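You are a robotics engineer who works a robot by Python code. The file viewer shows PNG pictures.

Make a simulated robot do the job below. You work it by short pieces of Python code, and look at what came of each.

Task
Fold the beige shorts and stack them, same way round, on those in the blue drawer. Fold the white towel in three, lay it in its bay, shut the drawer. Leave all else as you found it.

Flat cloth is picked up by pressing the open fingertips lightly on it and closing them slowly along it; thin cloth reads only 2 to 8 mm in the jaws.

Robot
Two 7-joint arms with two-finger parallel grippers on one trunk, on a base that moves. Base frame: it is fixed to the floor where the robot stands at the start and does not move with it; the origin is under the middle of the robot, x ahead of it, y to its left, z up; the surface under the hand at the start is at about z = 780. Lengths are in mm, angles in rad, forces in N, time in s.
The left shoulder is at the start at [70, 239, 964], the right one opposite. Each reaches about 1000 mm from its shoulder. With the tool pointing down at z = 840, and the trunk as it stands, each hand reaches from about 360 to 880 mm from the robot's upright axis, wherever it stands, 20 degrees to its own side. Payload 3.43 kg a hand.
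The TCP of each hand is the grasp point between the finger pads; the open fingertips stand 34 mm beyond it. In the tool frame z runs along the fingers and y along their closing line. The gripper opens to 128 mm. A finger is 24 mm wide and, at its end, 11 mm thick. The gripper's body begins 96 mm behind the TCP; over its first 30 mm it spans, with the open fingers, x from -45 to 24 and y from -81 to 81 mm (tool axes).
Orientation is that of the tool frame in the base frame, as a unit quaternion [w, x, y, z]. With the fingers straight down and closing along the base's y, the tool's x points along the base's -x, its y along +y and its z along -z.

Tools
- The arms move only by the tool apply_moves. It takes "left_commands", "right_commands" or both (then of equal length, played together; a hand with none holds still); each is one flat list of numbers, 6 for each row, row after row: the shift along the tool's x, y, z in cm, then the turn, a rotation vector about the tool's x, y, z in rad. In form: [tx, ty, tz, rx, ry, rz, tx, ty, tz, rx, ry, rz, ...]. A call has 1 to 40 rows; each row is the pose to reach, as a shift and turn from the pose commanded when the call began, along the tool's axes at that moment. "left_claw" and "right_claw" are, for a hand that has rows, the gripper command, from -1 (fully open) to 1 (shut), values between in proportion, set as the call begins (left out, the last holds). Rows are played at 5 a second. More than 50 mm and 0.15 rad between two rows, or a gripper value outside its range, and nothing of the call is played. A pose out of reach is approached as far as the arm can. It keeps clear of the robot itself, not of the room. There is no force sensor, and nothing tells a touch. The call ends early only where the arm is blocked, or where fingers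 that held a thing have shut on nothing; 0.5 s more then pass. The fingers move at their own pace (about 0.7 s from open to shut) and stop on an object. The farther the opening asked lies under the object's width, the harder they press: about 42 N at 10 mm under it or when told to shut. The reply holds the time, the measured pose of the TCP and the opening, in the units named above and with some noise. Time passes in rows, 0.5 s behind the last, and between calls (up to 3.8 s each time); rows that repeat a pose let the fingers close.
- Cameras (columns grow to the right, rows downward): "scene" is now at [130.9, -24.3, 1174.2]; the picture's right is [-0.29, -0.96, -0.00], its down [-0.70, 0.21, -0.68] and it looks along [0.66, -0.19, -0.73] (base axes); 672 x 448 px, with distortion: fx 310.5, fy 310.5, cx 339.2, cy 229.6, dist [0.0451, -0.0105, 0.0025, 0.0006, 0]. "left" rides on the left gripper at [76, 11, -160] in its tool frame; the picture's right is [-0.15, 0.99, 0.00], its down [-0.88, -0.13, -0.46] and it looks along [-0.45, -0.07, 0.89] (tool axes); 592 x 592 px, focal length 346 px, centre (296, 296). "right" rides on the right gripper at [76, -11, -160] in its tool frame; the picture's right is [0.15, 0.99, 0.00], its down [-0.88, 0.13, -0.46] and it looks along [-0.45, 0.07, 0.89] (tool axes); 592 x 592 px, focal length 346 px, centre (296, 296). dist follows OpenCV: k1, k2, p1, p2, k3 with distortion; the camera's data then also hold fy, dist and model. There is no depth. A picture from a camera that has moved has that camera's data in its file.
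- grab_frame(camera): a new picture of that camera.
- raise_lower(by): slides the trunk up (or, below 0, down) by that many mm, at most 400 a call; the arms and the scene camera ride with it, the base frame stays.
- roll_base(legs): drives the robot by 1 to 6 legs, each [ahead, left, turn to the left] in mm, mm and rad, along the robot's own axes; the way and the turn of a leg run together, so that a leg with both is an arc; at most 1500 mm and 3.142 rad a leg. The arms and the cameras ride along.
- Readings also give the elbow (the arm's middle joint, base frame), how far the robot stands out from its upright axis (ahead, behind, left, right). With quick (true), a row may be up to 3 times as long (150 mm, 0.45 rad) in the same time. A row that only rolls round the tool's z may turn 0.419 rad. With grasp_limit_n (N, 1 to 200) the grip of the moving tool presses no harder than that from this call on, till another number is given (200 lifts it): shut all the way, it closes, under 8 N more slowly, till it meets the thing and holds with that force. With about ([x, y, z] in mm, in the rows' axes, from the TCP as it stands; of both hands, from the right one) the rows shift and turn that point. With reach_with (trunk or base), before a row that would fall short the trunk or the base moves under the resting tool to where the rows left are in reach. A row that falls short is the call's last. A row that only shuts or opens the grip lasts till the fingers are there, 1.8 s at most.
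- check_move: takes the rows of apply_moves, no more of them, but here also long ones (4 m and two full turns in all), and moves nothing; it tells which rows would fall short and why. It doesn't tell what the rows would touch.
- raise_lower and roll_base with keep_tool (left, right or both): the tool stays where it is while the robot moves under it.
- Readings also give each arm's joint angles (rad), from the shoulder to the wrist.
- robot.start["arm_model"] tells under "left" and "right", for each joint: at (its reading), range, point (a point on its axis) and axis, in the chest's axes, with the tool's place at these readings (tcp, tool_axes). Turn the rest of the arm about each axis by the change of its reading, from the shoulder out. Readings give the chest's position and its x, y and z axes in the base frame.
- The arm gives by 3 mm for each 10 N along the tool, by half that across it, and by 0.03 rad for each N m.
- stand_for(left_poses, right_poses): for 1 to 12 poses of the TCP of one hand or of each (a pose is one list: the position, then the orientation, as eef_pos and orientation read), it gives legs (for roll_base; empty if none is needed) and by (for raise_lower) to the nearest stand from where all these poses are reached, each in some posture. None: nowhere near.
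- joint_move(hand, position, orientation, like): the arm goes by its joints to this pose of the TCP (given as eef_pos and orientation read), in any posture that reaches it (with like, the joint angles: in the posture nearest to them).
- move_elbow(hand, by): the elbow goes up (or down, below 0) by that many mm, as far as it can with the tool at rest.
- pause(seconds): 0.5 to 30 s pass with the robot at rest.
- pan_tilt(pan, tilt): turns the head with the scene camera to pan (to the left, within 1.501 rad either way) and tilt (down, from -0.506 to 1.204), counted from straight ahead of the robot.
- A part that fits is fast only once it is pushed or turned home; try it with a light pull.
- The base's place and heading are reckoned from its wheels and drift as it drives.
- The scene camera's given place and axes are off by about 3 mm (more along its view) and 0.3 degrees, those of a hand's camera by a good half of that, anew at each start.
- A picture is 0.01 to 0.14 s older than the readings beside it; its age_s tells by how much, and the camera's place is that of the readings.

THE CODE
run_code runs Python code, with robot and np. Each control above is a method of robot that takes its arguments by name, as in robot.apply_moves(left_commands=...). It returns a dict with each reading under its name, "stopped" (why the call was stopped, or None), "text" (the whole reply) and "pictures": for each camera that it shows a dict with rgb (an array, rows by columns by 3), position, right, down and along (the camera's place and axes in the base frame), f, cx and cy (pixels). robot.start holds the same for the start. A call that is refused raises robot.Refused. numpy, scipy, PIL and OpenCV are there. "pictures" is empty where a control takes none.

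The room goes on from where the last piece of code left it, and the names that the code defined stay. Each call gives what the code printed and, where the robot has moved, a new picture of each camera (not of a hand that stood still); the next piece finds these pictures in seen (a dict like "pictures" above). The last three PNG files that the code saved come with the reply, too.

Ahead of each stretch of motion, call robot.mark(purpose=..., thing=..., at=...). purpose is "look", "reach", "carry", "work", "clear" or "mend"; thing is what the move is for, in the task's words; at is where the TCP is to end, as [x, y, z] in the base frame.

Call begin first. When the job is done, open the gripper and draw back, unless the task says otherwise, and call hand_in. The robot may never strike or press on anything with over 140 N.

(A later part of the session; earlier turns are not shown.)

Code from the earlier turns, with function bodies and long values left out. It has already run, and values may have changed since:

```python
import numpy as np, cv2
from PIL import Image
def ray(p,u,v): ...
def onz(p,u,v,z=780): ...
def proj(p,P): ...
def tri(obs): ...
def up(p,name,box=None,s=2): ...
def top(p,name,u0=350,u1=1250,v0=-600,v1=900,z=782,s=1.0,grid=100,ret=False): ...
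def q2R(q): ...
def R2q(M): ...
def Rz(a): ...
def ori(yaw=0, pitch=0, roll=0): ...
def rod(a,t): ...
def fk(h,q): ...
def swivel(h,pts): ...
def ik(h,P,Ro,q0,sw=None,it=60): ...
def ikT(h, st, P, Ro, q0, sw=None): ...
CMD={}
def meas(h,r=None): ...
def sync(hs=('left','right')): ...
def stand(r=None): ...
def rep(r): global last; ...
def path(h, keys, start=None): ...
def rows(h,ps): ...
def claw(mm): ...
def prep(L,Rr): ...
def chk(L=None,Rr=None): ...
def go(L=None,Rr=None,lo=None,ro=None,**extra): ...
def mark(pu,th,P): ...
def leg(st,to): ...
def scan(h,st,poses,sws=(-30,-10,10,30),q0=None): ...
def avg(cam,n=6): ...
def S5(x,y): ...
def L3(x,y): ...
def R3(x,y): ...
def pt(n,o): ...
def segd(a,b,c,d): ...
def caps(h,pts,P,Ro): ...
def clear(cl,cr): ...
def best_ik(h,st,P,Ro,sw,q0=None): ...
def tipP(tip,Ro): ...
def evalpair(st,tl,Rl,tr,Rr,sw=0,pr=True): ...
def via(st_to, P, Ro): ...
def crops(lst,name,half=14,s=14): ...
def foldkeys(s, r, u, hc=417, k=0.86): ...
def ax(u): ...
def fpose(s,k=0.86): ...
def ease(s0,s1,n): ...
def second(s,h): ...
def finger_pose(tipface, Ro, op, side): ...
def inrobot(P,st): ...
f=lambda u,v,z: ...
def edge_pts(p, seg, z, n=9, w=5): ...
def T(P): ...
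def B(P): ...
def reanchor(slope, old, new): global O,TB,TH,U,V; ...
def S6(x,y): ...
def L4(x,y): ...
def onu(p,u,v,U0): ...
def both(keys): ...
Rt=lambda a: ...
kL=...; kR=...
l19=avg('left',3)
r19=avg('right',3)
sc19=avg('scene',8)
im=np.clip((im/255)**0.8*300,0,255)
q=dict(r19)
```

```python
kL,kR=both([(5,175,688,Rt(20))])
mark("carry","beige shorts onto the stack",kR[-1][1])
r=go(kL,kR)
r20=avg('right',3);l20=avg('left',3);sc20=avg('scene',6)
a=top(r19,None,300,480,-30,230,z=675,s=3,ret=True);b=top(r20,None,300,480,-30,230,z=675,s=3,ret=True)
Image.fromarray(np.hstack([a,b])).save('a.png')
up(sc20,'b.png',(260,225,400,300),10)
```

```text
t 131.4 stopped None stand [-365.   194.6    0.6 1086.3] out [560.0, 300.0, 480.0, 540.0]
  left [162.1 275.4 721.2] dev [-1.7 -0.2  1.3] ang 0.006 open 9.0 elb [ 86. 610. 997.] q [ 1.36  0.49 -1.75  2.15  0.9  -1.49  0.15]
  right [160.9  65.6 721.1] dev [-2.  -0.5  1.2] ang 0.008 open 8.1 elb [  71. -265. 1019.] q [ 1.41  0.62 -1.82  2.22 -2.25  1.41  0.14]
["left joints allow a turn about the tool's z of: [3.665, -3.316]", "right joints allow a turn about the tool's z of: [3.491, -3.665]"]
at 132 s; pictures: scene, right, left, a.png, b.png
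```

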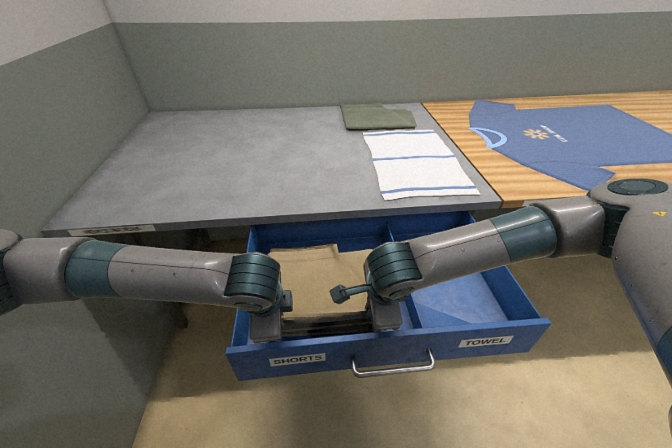

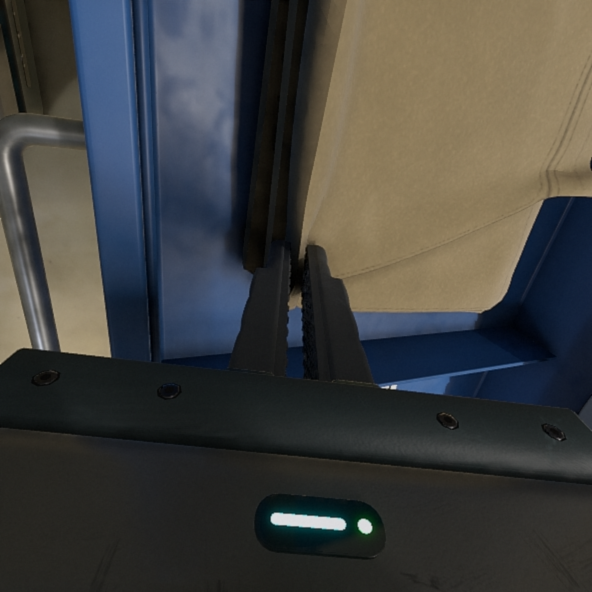

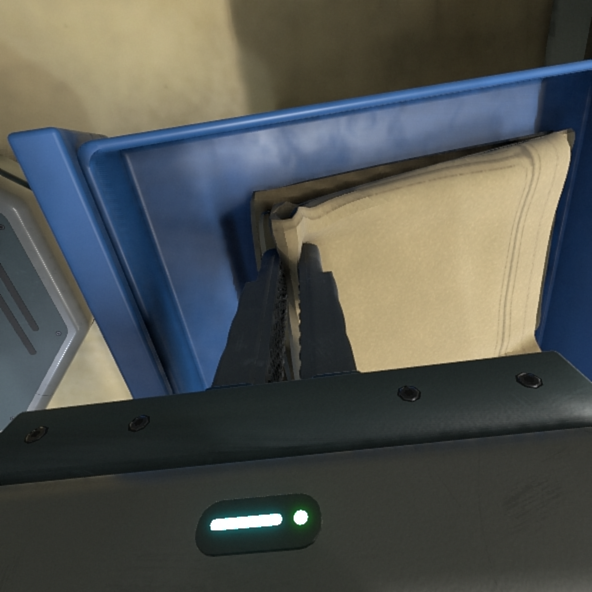

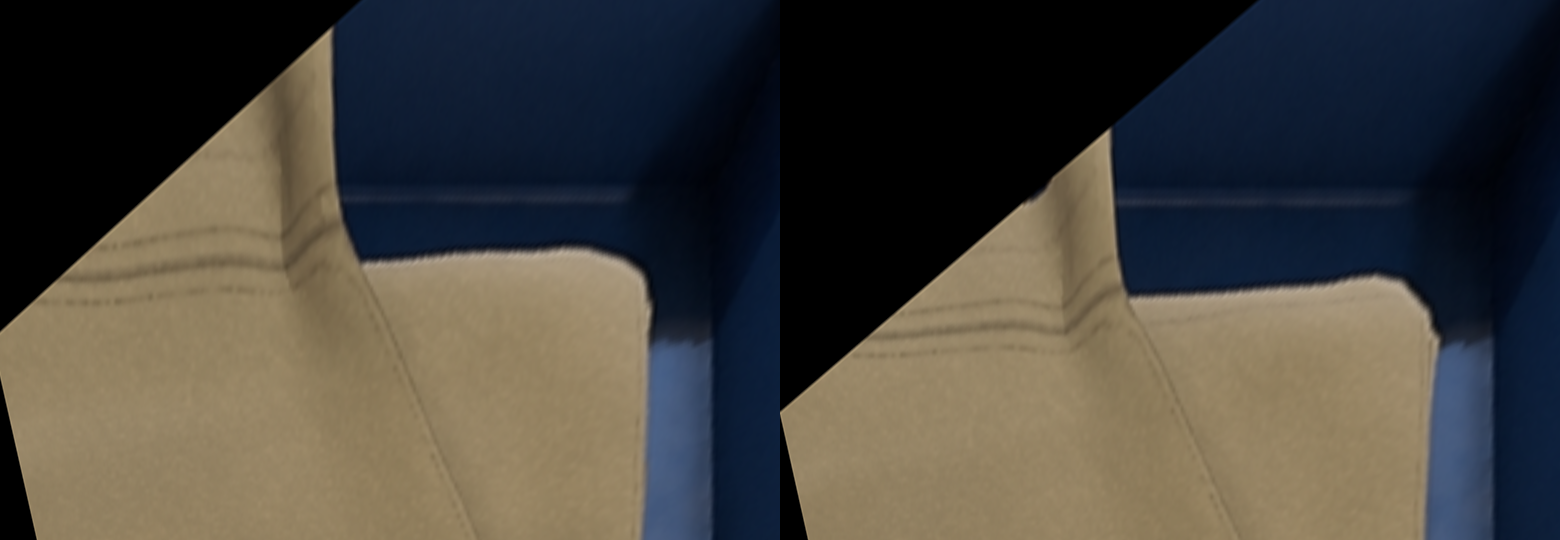

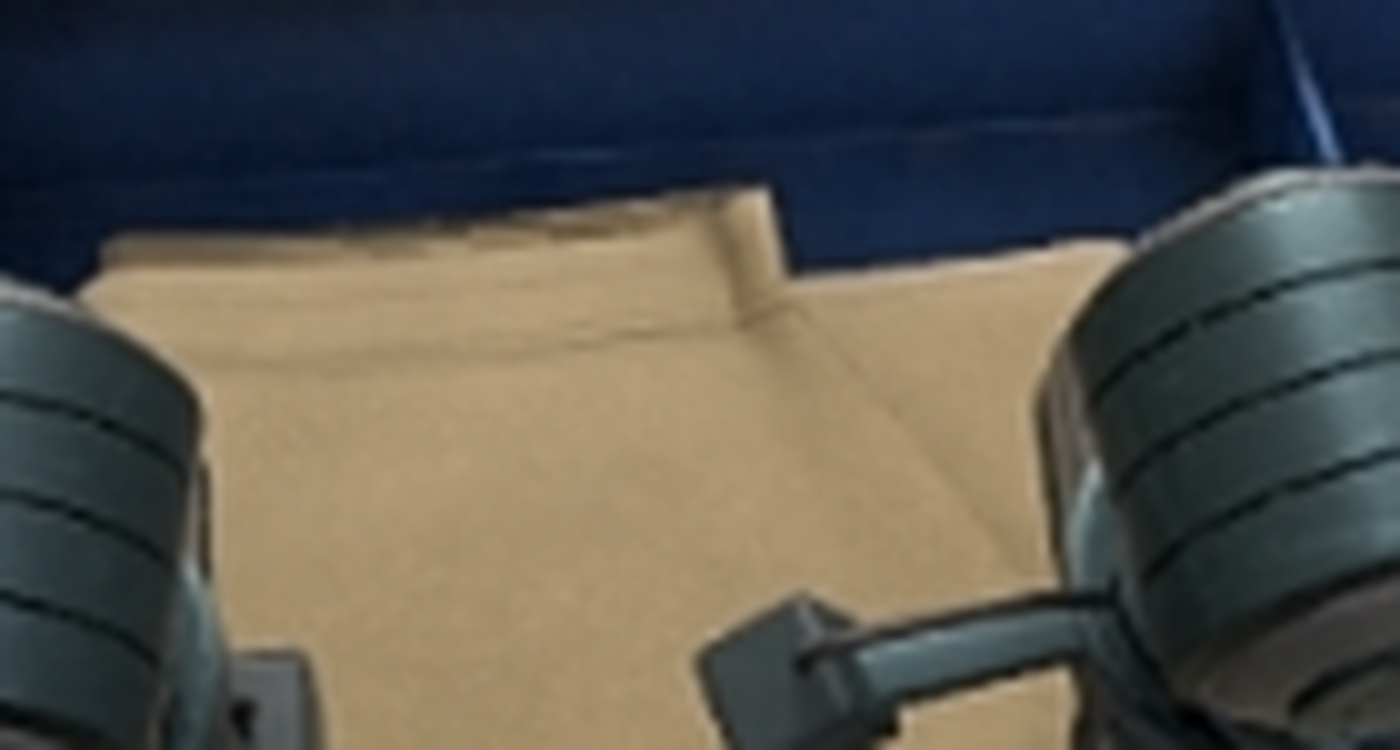

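```python
mark("clear","beige shorts",(165,66,800))
kL,kR=both([(2,175,688,Rt(20))])
r=go(kL,kR,lo=44,ro=44)
l21=avg('left',2);r21=avg('right',2)
up(l21,'a.png',(200,150,420,330),5)
```

```text
t 133.0 stopped None stand [-365.   194.6    0.6 1086.3] out [570.0, 300.0, 480.0, 540.0]
  left [163.3 275.6 720.3] dev [-0.5  0.   0.4] ang 0.004 open 44.0 elb [ 86. 610. 997.] q [ 1.36  0.49 -1.75  2.15  0.9  -1.49  0.14]
  right [162.   65.3 721.1] dev [-0.9 -0.7  1.2] ang 0.003 open 44.0 elb [  73. -264. 1019.] q [ 1.41  0.61 -1.82  2.21 -2.24  1.42  0.15]
["left joints allow a turn about the tool's z of: [3.665, -3.316]", "right joints allow a turn about the tool's z of: [3.491, -3.665]"]
at 133 s; pictures: scene, right, left, a.png
```

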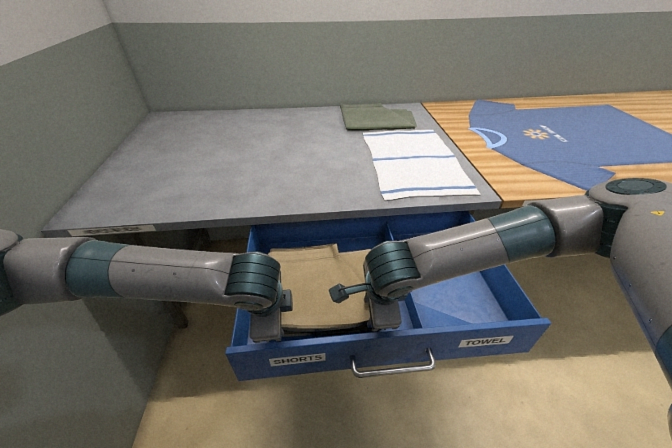

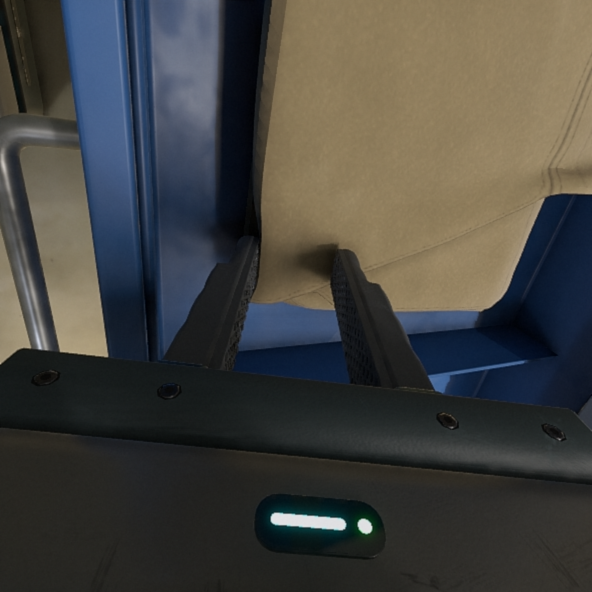

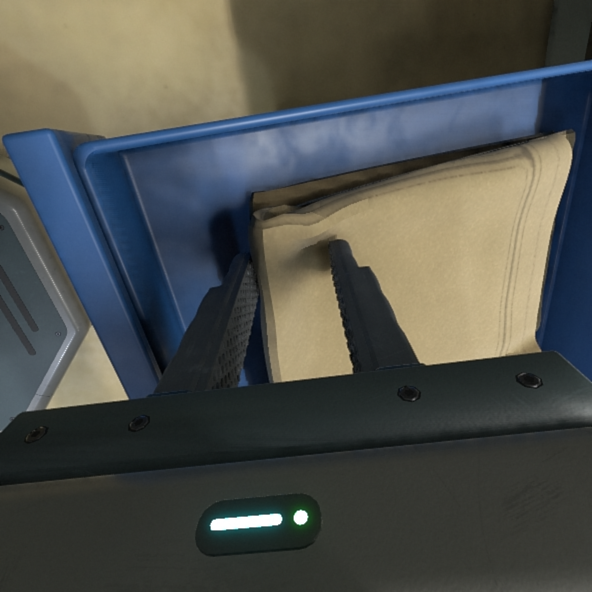

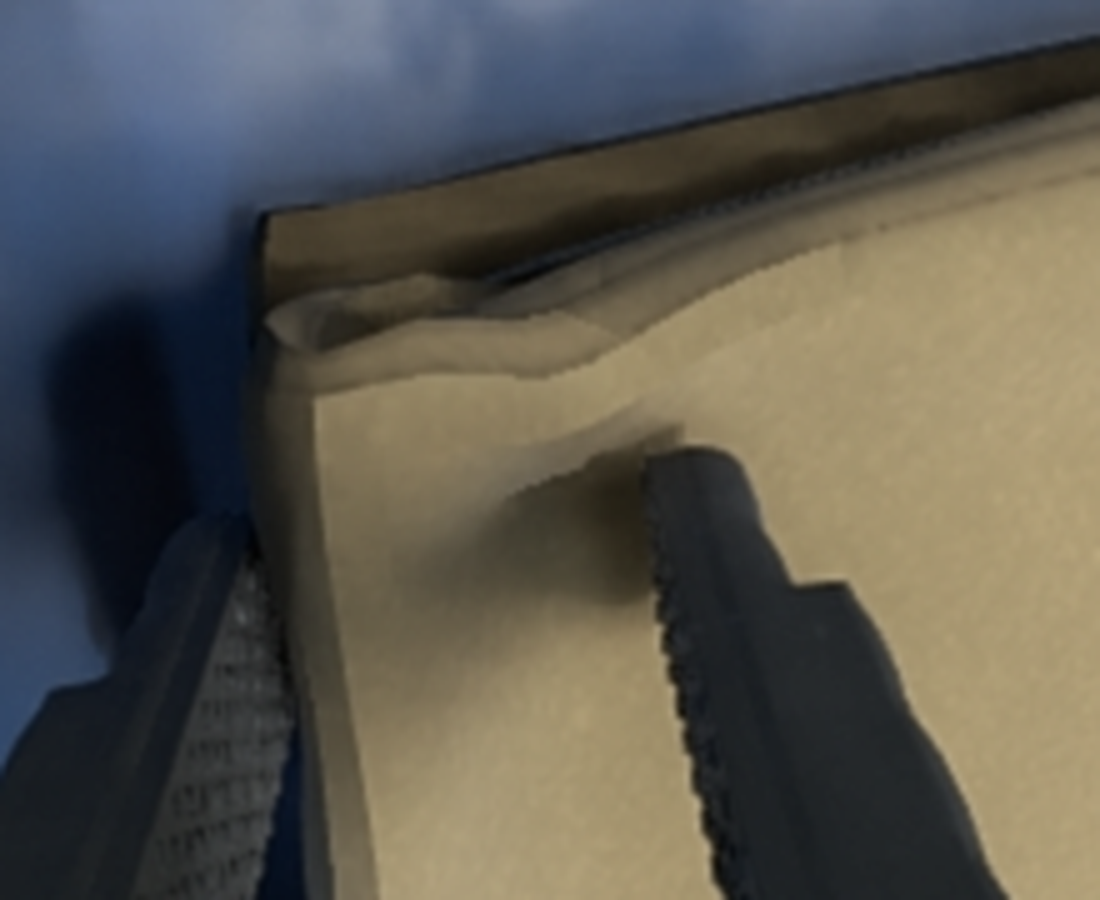

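```python
ST5=(30,-180,0)
Rp=ori(-90,0,0)
PL,RL=via(ST5,(497,-42,900),Rp);PR,RR=via(ST5,(497,-280,900),Rp);print(PL,PR)
d=Rt(20)[:,2]
kL=[(4,CMD['left'][0]-45*d+[-2,0,0],None),(3,CMD['left'][0]-100*d+[6,10,0],Rt(14)),(7,PL,RL)]
kR=[(4,CMD['right'][0]-45*d+[-2,0,0],None),(3,CMD['right'][0]-100*d+[6,4,0],Rt(14)),(7,PR,RR)]
chk(kL,kR)
mark("clear","beige shorts",PR)
r=go(kL,kR)
```

```text
[100.48  337.454 900.   ] [102.979  99.467 900.   ]
every row is in reach
t 136.4 stopped None stand [-365.   194.6    0.6 1085.7] out [540.0, 300.0, 550.0, 500.0]
  left [ 99.4 337.9 900.7] dev [-1.1  0.4  0.7] ang 0.006 open 44.0 elb [  60.  673. 1115.] q [ 1.64  0.66 -1.5   2.22  1.68 -1.63  0.  ]
  right [101.8  99.2 900.9] dev [-1.2 -0.3  0.9] ang 0.005 open 44.0 elb [  89. -240. 1137.] q [ 1.7   0.55 -1.57  2.19 -1.44  1.56  0.06]
["left joints allow a turn about the tool's z of: [2.967, -2.967]", "right joints allow a turn about the tool's z of: [2.967, -2.967]"]
at 136 s; pictures: scene, right, left
```

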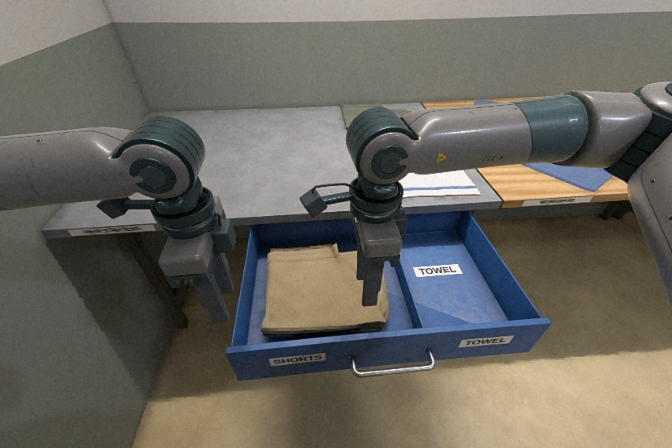

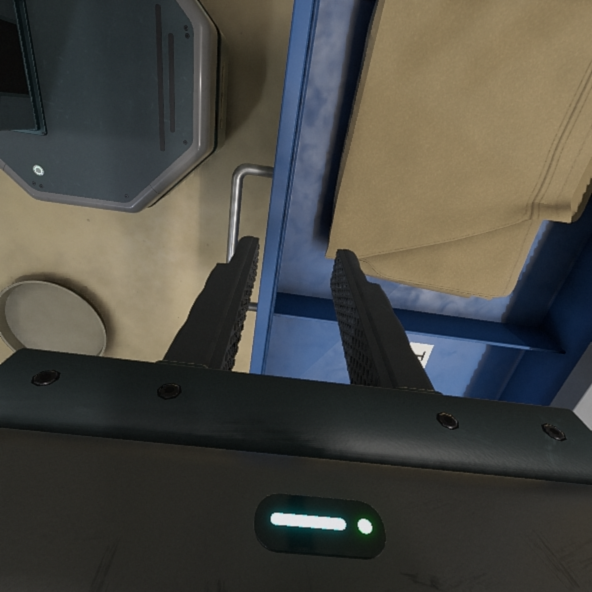

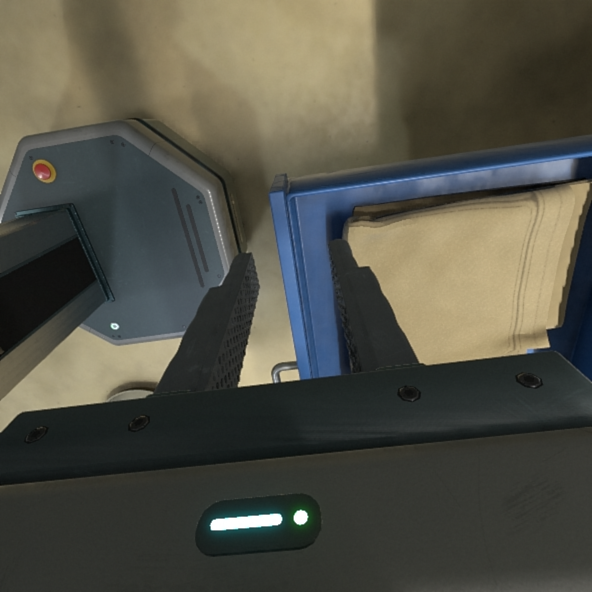

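```python
sc22=avg('scene',6);l22=avg('left',3);r22=avg('right',3)
a=top(l22,None,100,480,0,380,z=684,s=2,ret=True);
top(l22,'a.png',100,480,-40,380,z=684,s=2.4,grid=50)
top(r22,'b.png',100,480,-60,330,z=684,s=2.4,grid=50)
up(sc22,'c.png',(245,230,405,350),8)
pt('fold left corner',[(l22,347,226),(sc22,262,328)]);pt('fold right corner',[(r22,327,256),(sc22,386,320)])
X,e=tri([(l22,114,300),(r22,45,134)]);print('collar corner',inrobot(T(X),stand()),e)
X,e=tri([(l22,115,326),(r22,39,170)]);print('led',inrobot(T(X),stand()),e)
for uv in [(105,297),(70,207)]: print(inrobot(T(onz(l22,*uv,300)),stand()))
print('tray',[T(onz(r22,*uv,30)).round() for uv in [(0,300),(35,280),(105,335),(80,300)]])
```

```text
fold left corner [149.1 307.7 707.5] [array([0.6, 0.5]), array([-0.3,  0.3])]
fold right corner [147.5  40.4 691.4] [array([0.2, 2.5]), array([-1.2,  0.6])]
collar corner [ -51.167 -127.095  269.878] [array([-0.6,  0.1]), array([0.8, 0.1])]
led [ -76.605 -201.609  271.676] [array([-0.3,  0. ]), array([ 0.3, -0. ])]
[ -48.257 -102.612  300.   ]
[-36.143 118.862 300.   ]
tray [array([-805., -514.,   30.]), array([-676., -419.,   30.]), array([-471., -604.,   30.]), array([-541., -473.,   30.])]
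at 136 s; pictures: a.png, b.png, c.png
```

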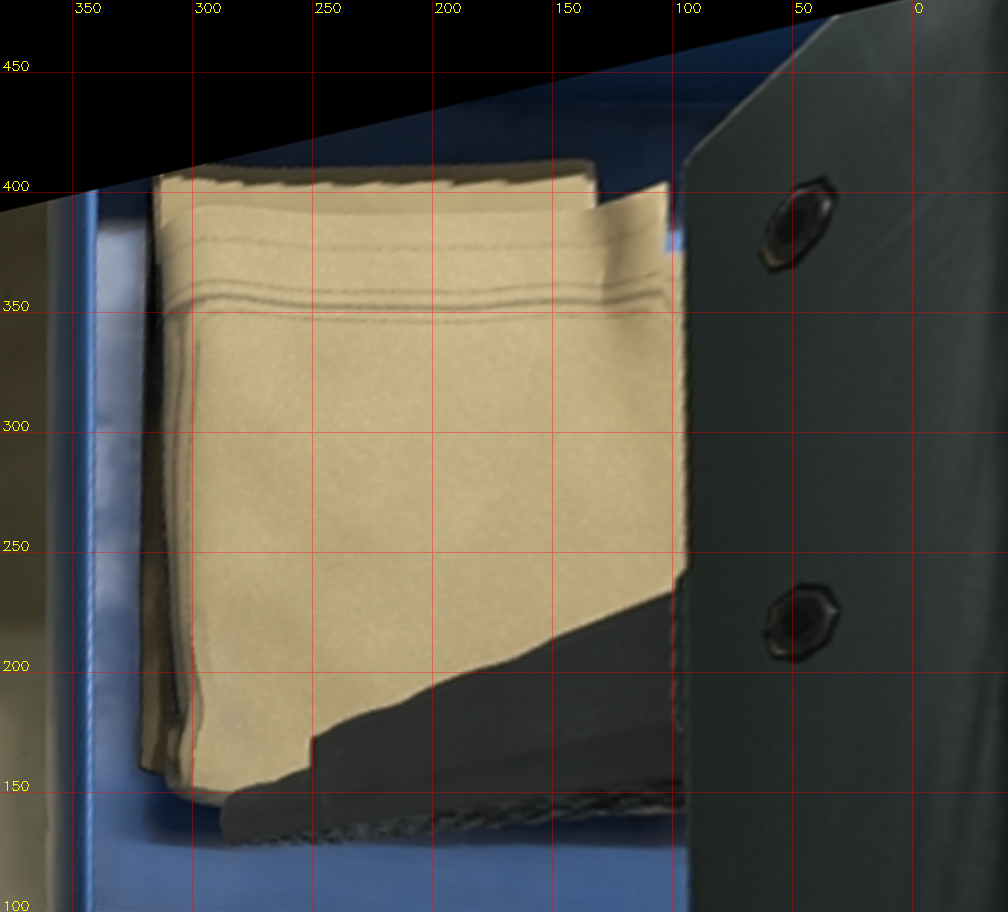

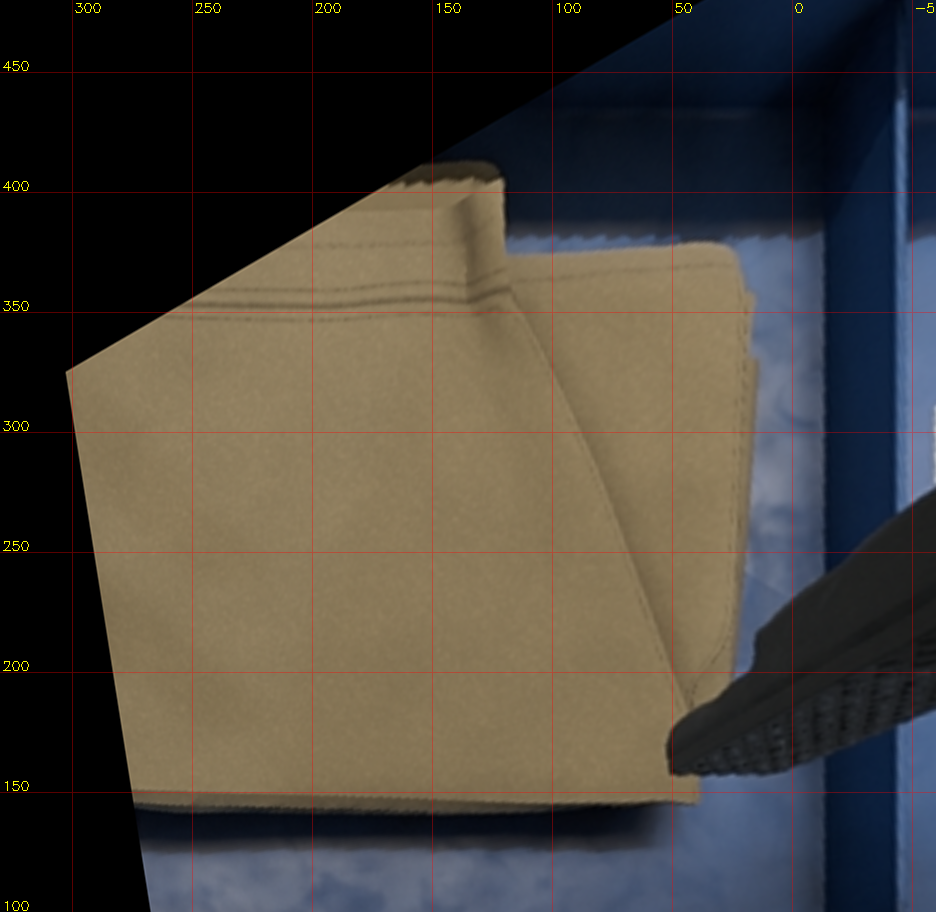

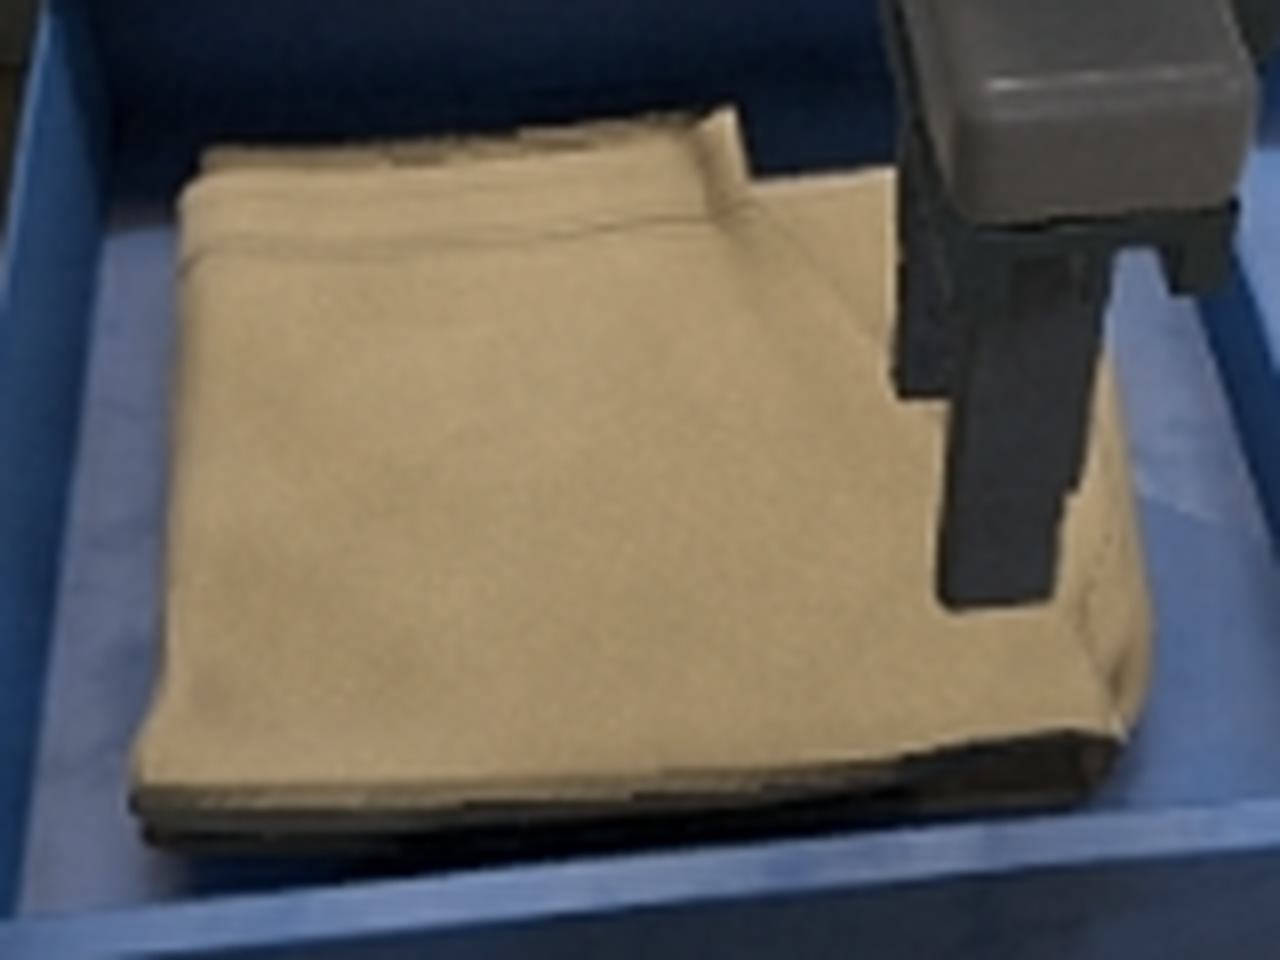

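```python
mark("reach","white towel, near corners",(497,-280,900))
lg=leg(stand(),ST5);print(lg)
r=robot.roll_base(legs=[lg]);last=r;sync();rep(r)
r=robot.pan_tilt(pan=0.0,tilt=0.95);last=r
```

```text
[393.1, -376.6, -0.0105]
t 139.6 stopped None stand [  30.2 -185.6    0.1 1085.7] out [540.0, 300.0, 550.0, 500.0]
  left [494.5 -44.2 901.2] dev [0. 0. 0.] ang 0.000 open 44.0 elb [ 460.  291. 1115.] q [ 1.64  0.66 -1.49  2.22  1.69 -1.64  0.  ]
  right [ 494.5 -282.7  901.7] dev [0. 0. 0.] ang 0.000 open 44.0 elb [ 479. -622. 1137.] q [ 1.7   0.55 -1.57  2.19 -1.44  1.56  0.07]
at 141 s; pictures: scene, right, left
```

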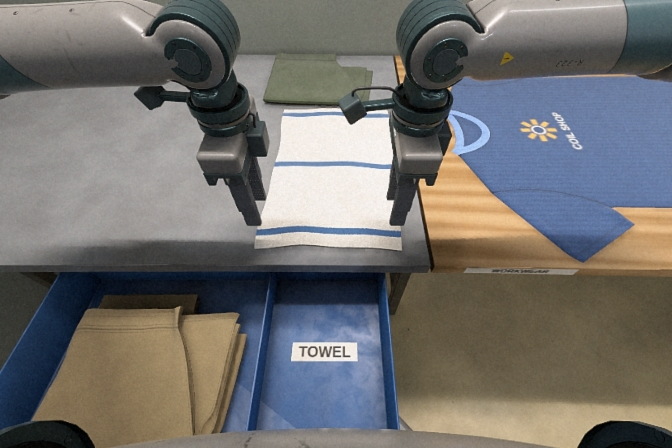

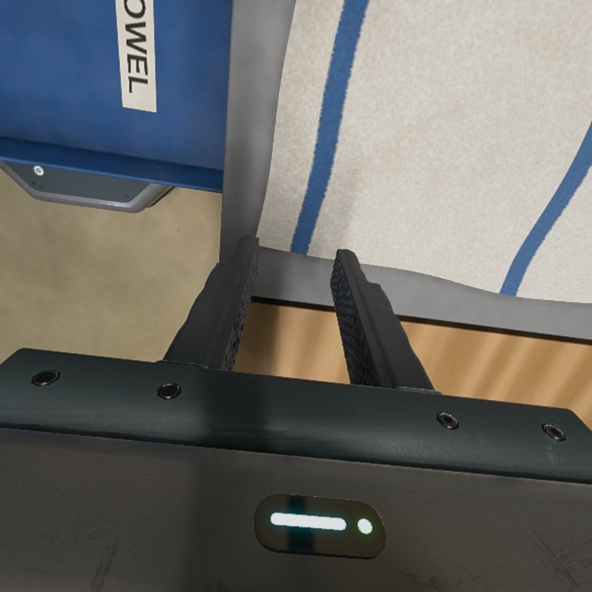

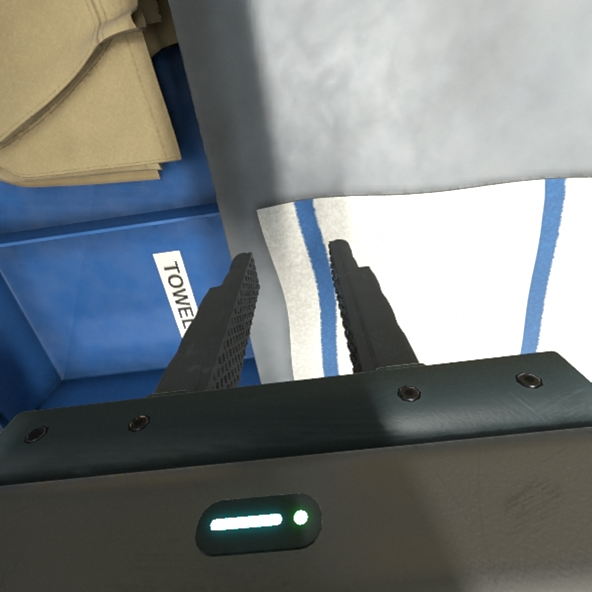

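```python
sc23=avg('scene',6);l23=avg('left',3);r23=avg('right',3)
top(sc23,'a.png',400,1000,-400,60,z=781,s=1.8,grid=50)
a=top(l23,None,420,780,-180,30,z=781,s=2.6,ret=True)
top(l23,'b.png',420,780,-180,30,z=781,s=2.6,grid=25)
top(r23,'c.png',420,780,-360,-130,z=781,s=2.6,grid=25)
E=edge_pts(r23,((233,20),(220,250)),780);E2=edge_pts(l23,((170,10),(228,240)),780);print(np.vstack([E,E2]).round(1)[::2]);E=np.vstack([E,E2]);print(np.polyfit(E[:,1],E[:,0],1))
```

```text
[[ 435.1 -157.8  780. ]
 [ 435.  -189.7  780. ]
 [ 434.9 -226.   780. ]
 [ 434.9 -267.7  780. ]
 [ 434.6 -316.   780. ]
 [ 436.4   89.   780. ]
 [ 436.4   55.7  780. ]
 [ 436.1   17.7  780. ]
 [ 435.9  -26.   780. ]]
[  0.005 435.957]
at 141 s; pictures: a.png, b.png, c.png
```

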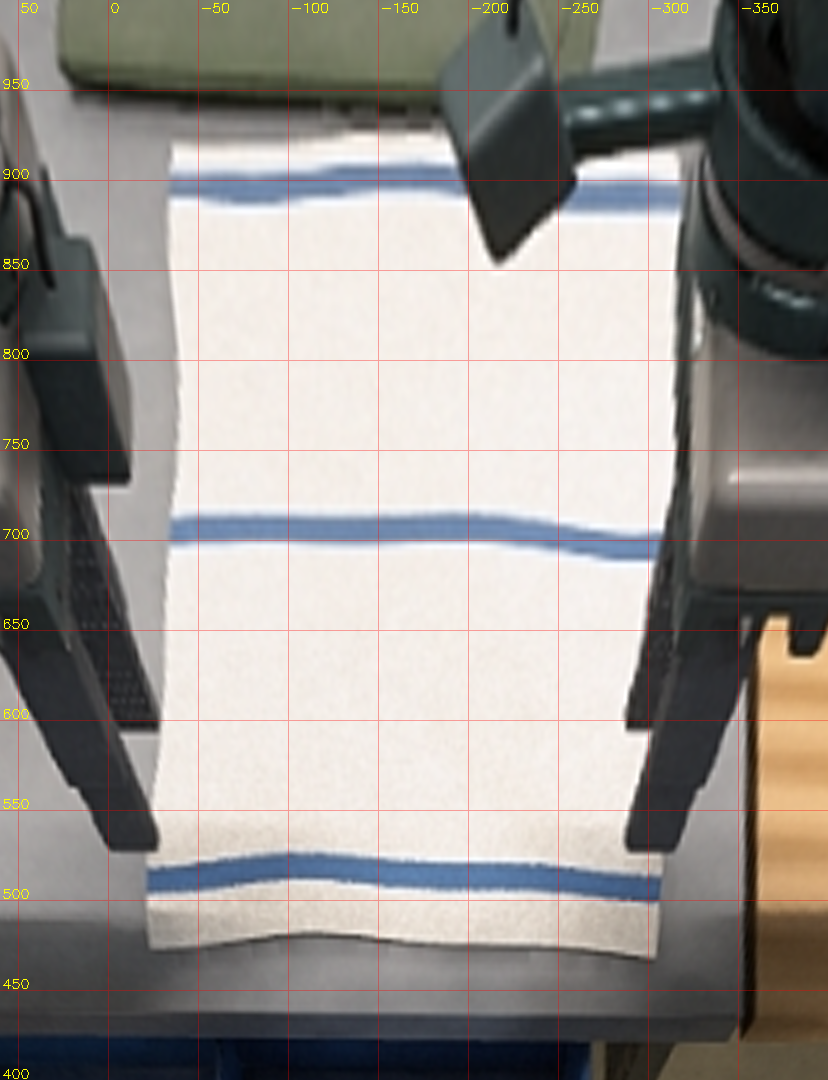

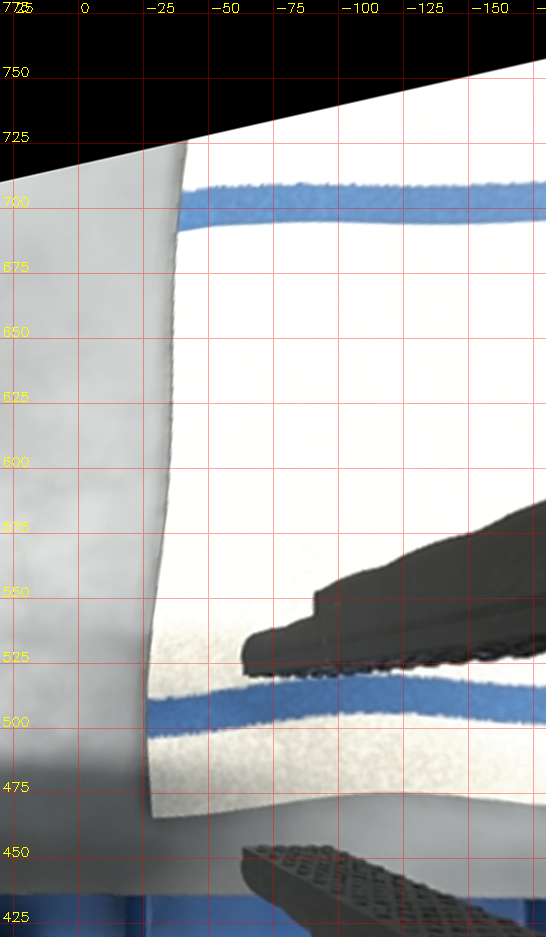

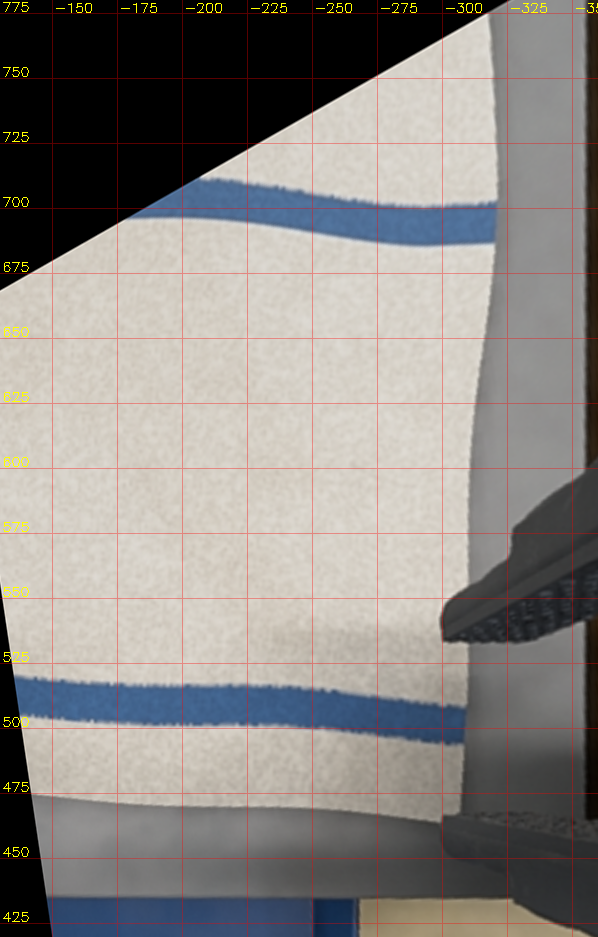

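```python
Rp=ori(-90,0,0)
nL=np.array([491.5,-48,779.]);nR=np.array([490,-288,779.])
mark("reach","white towel, near corners",tipP(nR,Rp))
r=go([(6,tipP(nL+[0,0,13],Rp),Rp),(3,tipP(nL,Rp),Rp)],[(6,tipP(nR+[0,0,13],Rp),Rp),(3,tipP(nR,Rp),Rp)],lo=40,ro=40)
```

```text
t 142.9 stopped None stand [  30.2 -185.7    0.1 1086.2] out [530.0, 300.0, 540.0, 510.0]
  left [492.  -48.7 817.3] dev [ 0.5 -0.7  4.3] ang 0.008 open 39.8 elb [ 461.  288. 1059.] q [ 1.5   0.65 -1.58  2.24  1.48 -1.57  0.02]
  right [ 490.6 -288.5  817.1] dev [ 0.6 -0.5  4.1] ang 0.006 open 40.0 elb [ 480. -626. 1079.] q [ 1.56  0.56 -1.66  2.21 -1.64  1.5   0.08]
["left joints allow a turn about the tool's z of: [2.967, -2.967]", "right joints allow a turn about the tool's z of: [2.967, -2.967]"]
at 143 s; pictures: scene, right, left
```

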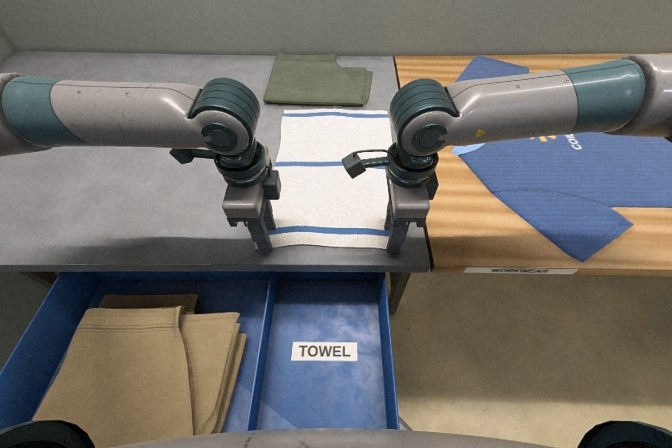

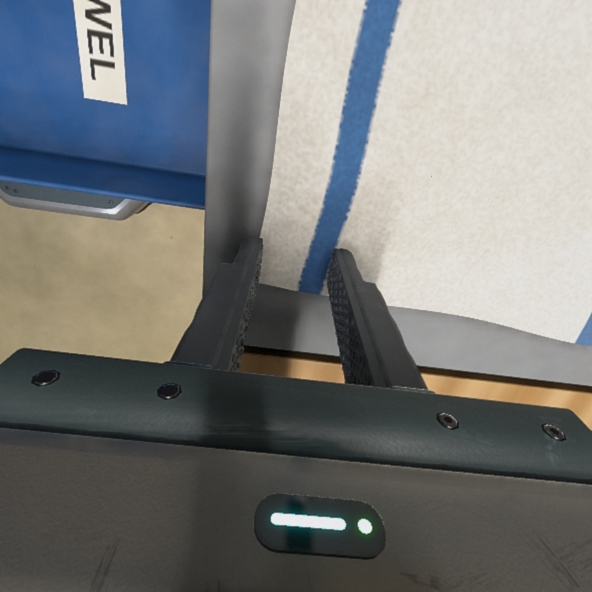

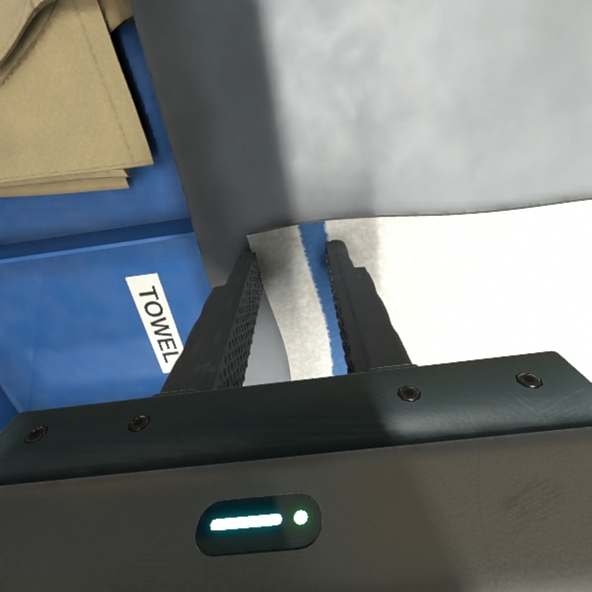

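```python
def lin(h,P1,n,Ro=None):
    P0,Ra=CMD[h];return [(P0+(np.array(P1)-P0)*(i+1)/n,Ro if Ro is not None else Ra) for i in range(n)]
nL2=nL+[16,0,1.5];nR2=nR+[16,0,1.5]
def closing(h,t0,t1,n):
    return [(tipP(np.array([t0[0]+(t1[0]-t0[0])*(i+1)/n,t0[1]+(t1[1]-t0[1])*(i+1)/n,t1[2]]),CMD[h][1]),CMD[h][1]) for i in range(n)]
r=go(closing('left',nL,nL2,8),closing('right',nR,nR2,8),lo=0,ro=0,grasp_limit_n=7)
l24=avg('left',2);r24=avg('right',2)
up(l24,'a.png',(220,180,380,340),5);up(r24,'b.png',(220,180,380,340),5)
```

```text
t 145.2 stopped None stand [  30.2 -185.7    0.1 1085.1] out [540.0, 300.0, 540.0, 510.0]
  left [507.9 -49.3 817.8] dev [ 0.4 -1.3  3.3] ang 0.005 open 8.8 elb [ 462.  287. 1063.] q [ 1.51  0.65 -1.59  2.18  1.5  -1.55 -0.03]
  right [ 506.8 -288.2  817.4] dev [ 0.8 -0.2  2.9] ang 0.008 open 9.7 elb [ 480. -626. 1082.] q [ 1.57  0.56 -1.66  2.16 -1.62  1.49  0.02]
["left joints allow a turn about the tool's z of: [2.967, -2.967]", "right joints allow a turn about the tool's z of: [2.967, -2.967]"]
at 145 s; pictures: scene, right, left, a.png, b.png
```

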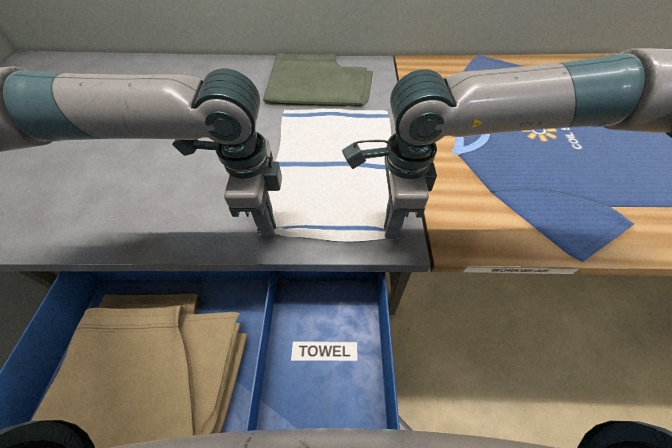

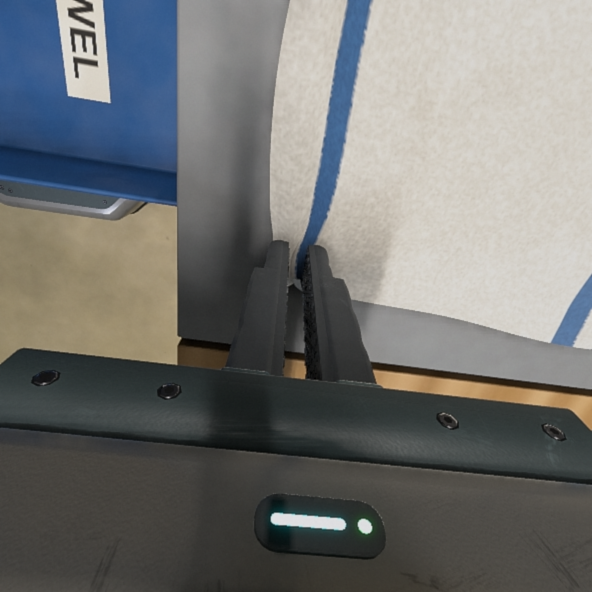

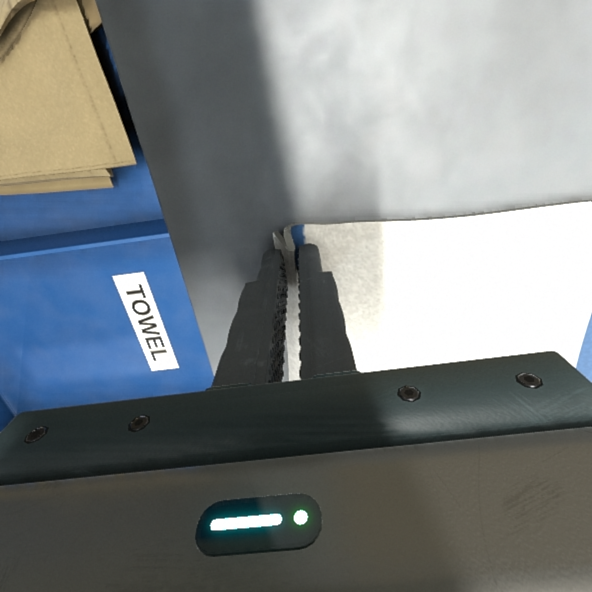

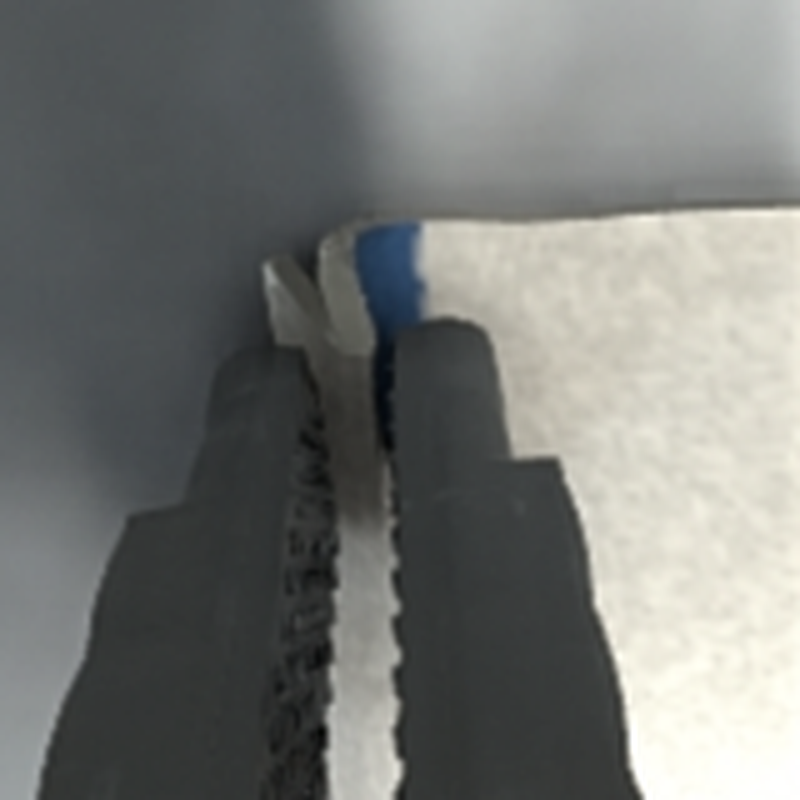

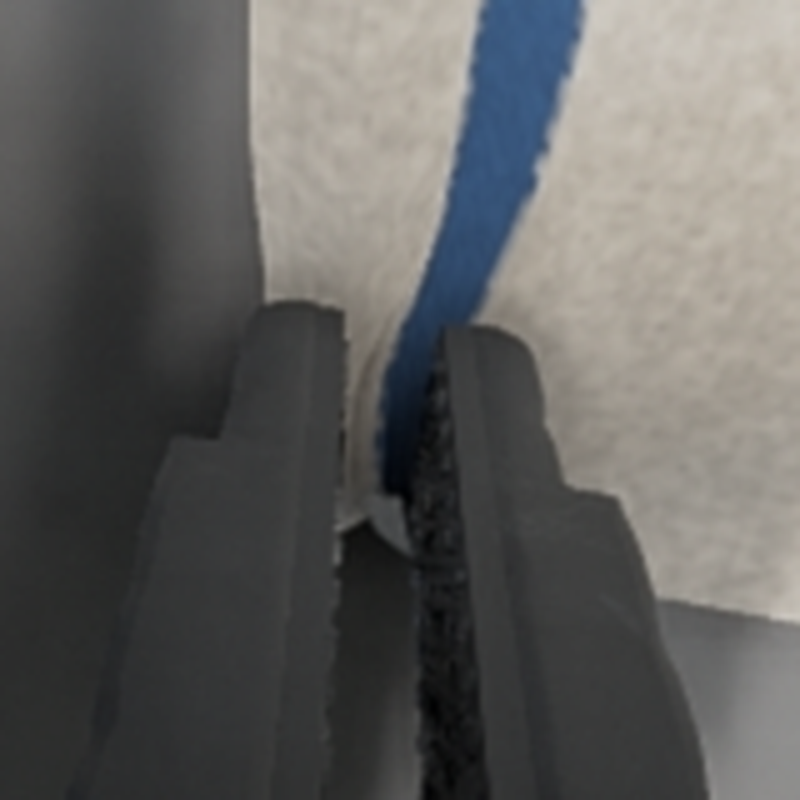

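```python
def arc(h,t1,H,n,nexp=1.5,rollf=None,yaw=-90,pre=1):
    P,Ro=CMD[h];t0=P+34*Ro[:,2];t1=np.array(t1,float);o=[]
    for i in range(pre): o.append((tipP(t0+[0,0,2.5*(i+1)/pre],Ro),Ro))
    t0=t0+[0,0,2.5]
    for s in ease(0,1,n):
        a=np.pi*s;c,sn=np.cos(a),max(np.sin(a),0);rad=(abs(c)**nexp+sn**nexp)**(-1/nexp)
        x=(1-rad*c)/2;t=t0+(t1-t0)*x;t[2]+=H*rad*sn
        Rr_=ori(yaw,0,rollf(s) if rollf else 0);o.append((tipP(t,Rr_),Rr_))
    return o
eL=np.array([711,-58,792.]);eR=np.array([709,-298,792.])
kL=arc('left',eL,80,14,pre=2);kR=arc('right',eR,80,14,pre=2)
chk(kL,kR)
mark("work","white towel, fold the near third over",kR[-1][0])
r=go(kL,kR,lo=0,ro=0,grasp_limit_n=9)
```

```text
every row is in reach
t 148.9 stopped None stand [  30.2 -185.7    0.1 1085.7] out [740.0, 300.0, 470.0, 460.0]
  left [711.5 -59.  826.9] dev [ 0.5 -1.   0.9] ang 0.003 open 5.5 elb [ 501.  210. 1070.] q [ 1.53  0.45 -1.55  1.46  1.53 -1.56 -0.56]
  right [ 709.6 -298.1  826.9] dev [ 0.6 -0.1  0.9] ang 0.006 open 4.8 elb [ 505. -571. 1085.] q [ 1.57  0.42 -1.63  1.46 -1.56  1.51 -0.54]
["left joints allow a turn about the tool's z of: [2.443, -3.491]", "right joints allow a turn about the tool's z of: [3.491, -2.443]"]
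at 149 s; pictures: scene, right, left
```

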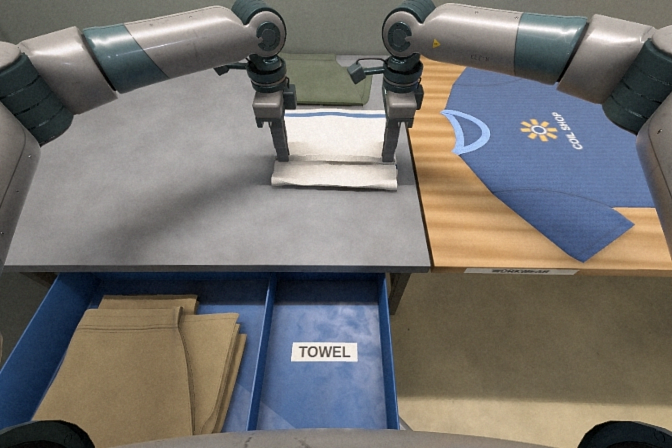

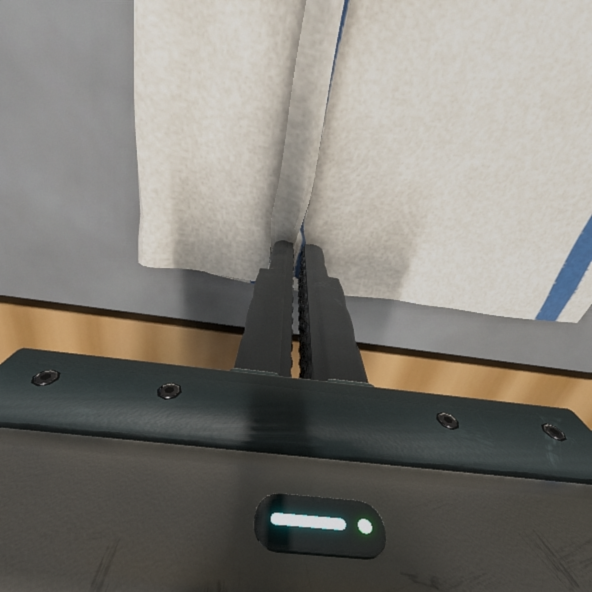

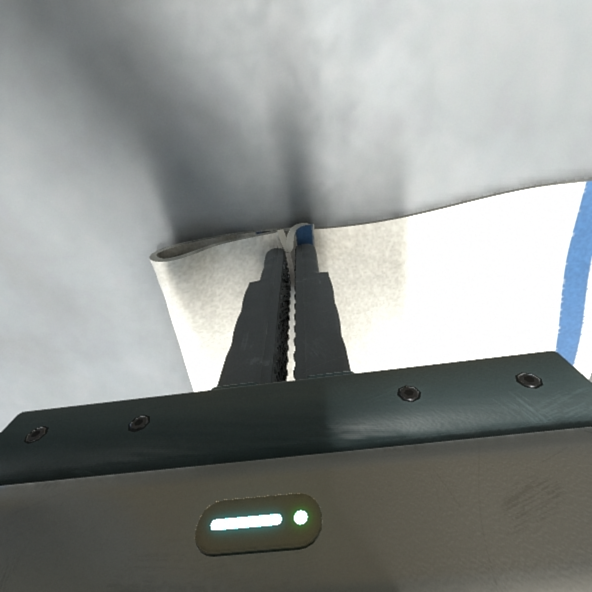

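```python
l25=avg('left',2);r25=avg('right',2)
print('fold',T(onz(l25,150,259,788)),T(onz(r25,139,264,788)),T(onz(r25,134,20,788)),'far',T(onz(r25,579,322,783)))
mark("clear","white towel",CMD['right'][0])
r=go([(1,None,None)],[(1,None,None)],lo=84,ro=84)
l26=avg('left',2);r26=avg('right',2)
top(l26,'a.png',580,930,-200,10,z=786,s=2.6,grid=25)
top(r26,'b.png',580,930,-350,-140,z=786,s=2.6,grid=25)
```

```text
fold [623.171 -45.825 788.   ] [ 613.925 -316.151  788.   ] [ 618.105 -194.075  788.   ] far [ 907.936 -315.986  783.   ]
t 149.7 stopped None stand [  30.2 -185.7    0.1 1085.5] out [750.0, 300.0, 470.0, 460.0]
  left [712.  -58.3 825.2] dev [ 1.  -0.3 -0.8] ang 0.002 open 83.6 elb [ 501.  211. 1069.] q [ 1.52  0.45 -1.55  1.46  1.53 -1.56 -0.56]
  right [ 710.4 -298.6  825.7] dev [ 1.4 -0.6 -0.3] ang 0.007 open 84.0 elb [ 505. -570. 1084.] q [ 1.57  0.42 -1.63  1.45 -1.56  1.51 -0.55]
["left joints allow a turn about the tool's z of: [2.443, -3.491]", "right joints allow a turn about the tool's z of: [3.491, -2.443]"]
at 150 s; pictures: scene, right, left, a.png, b.png
```

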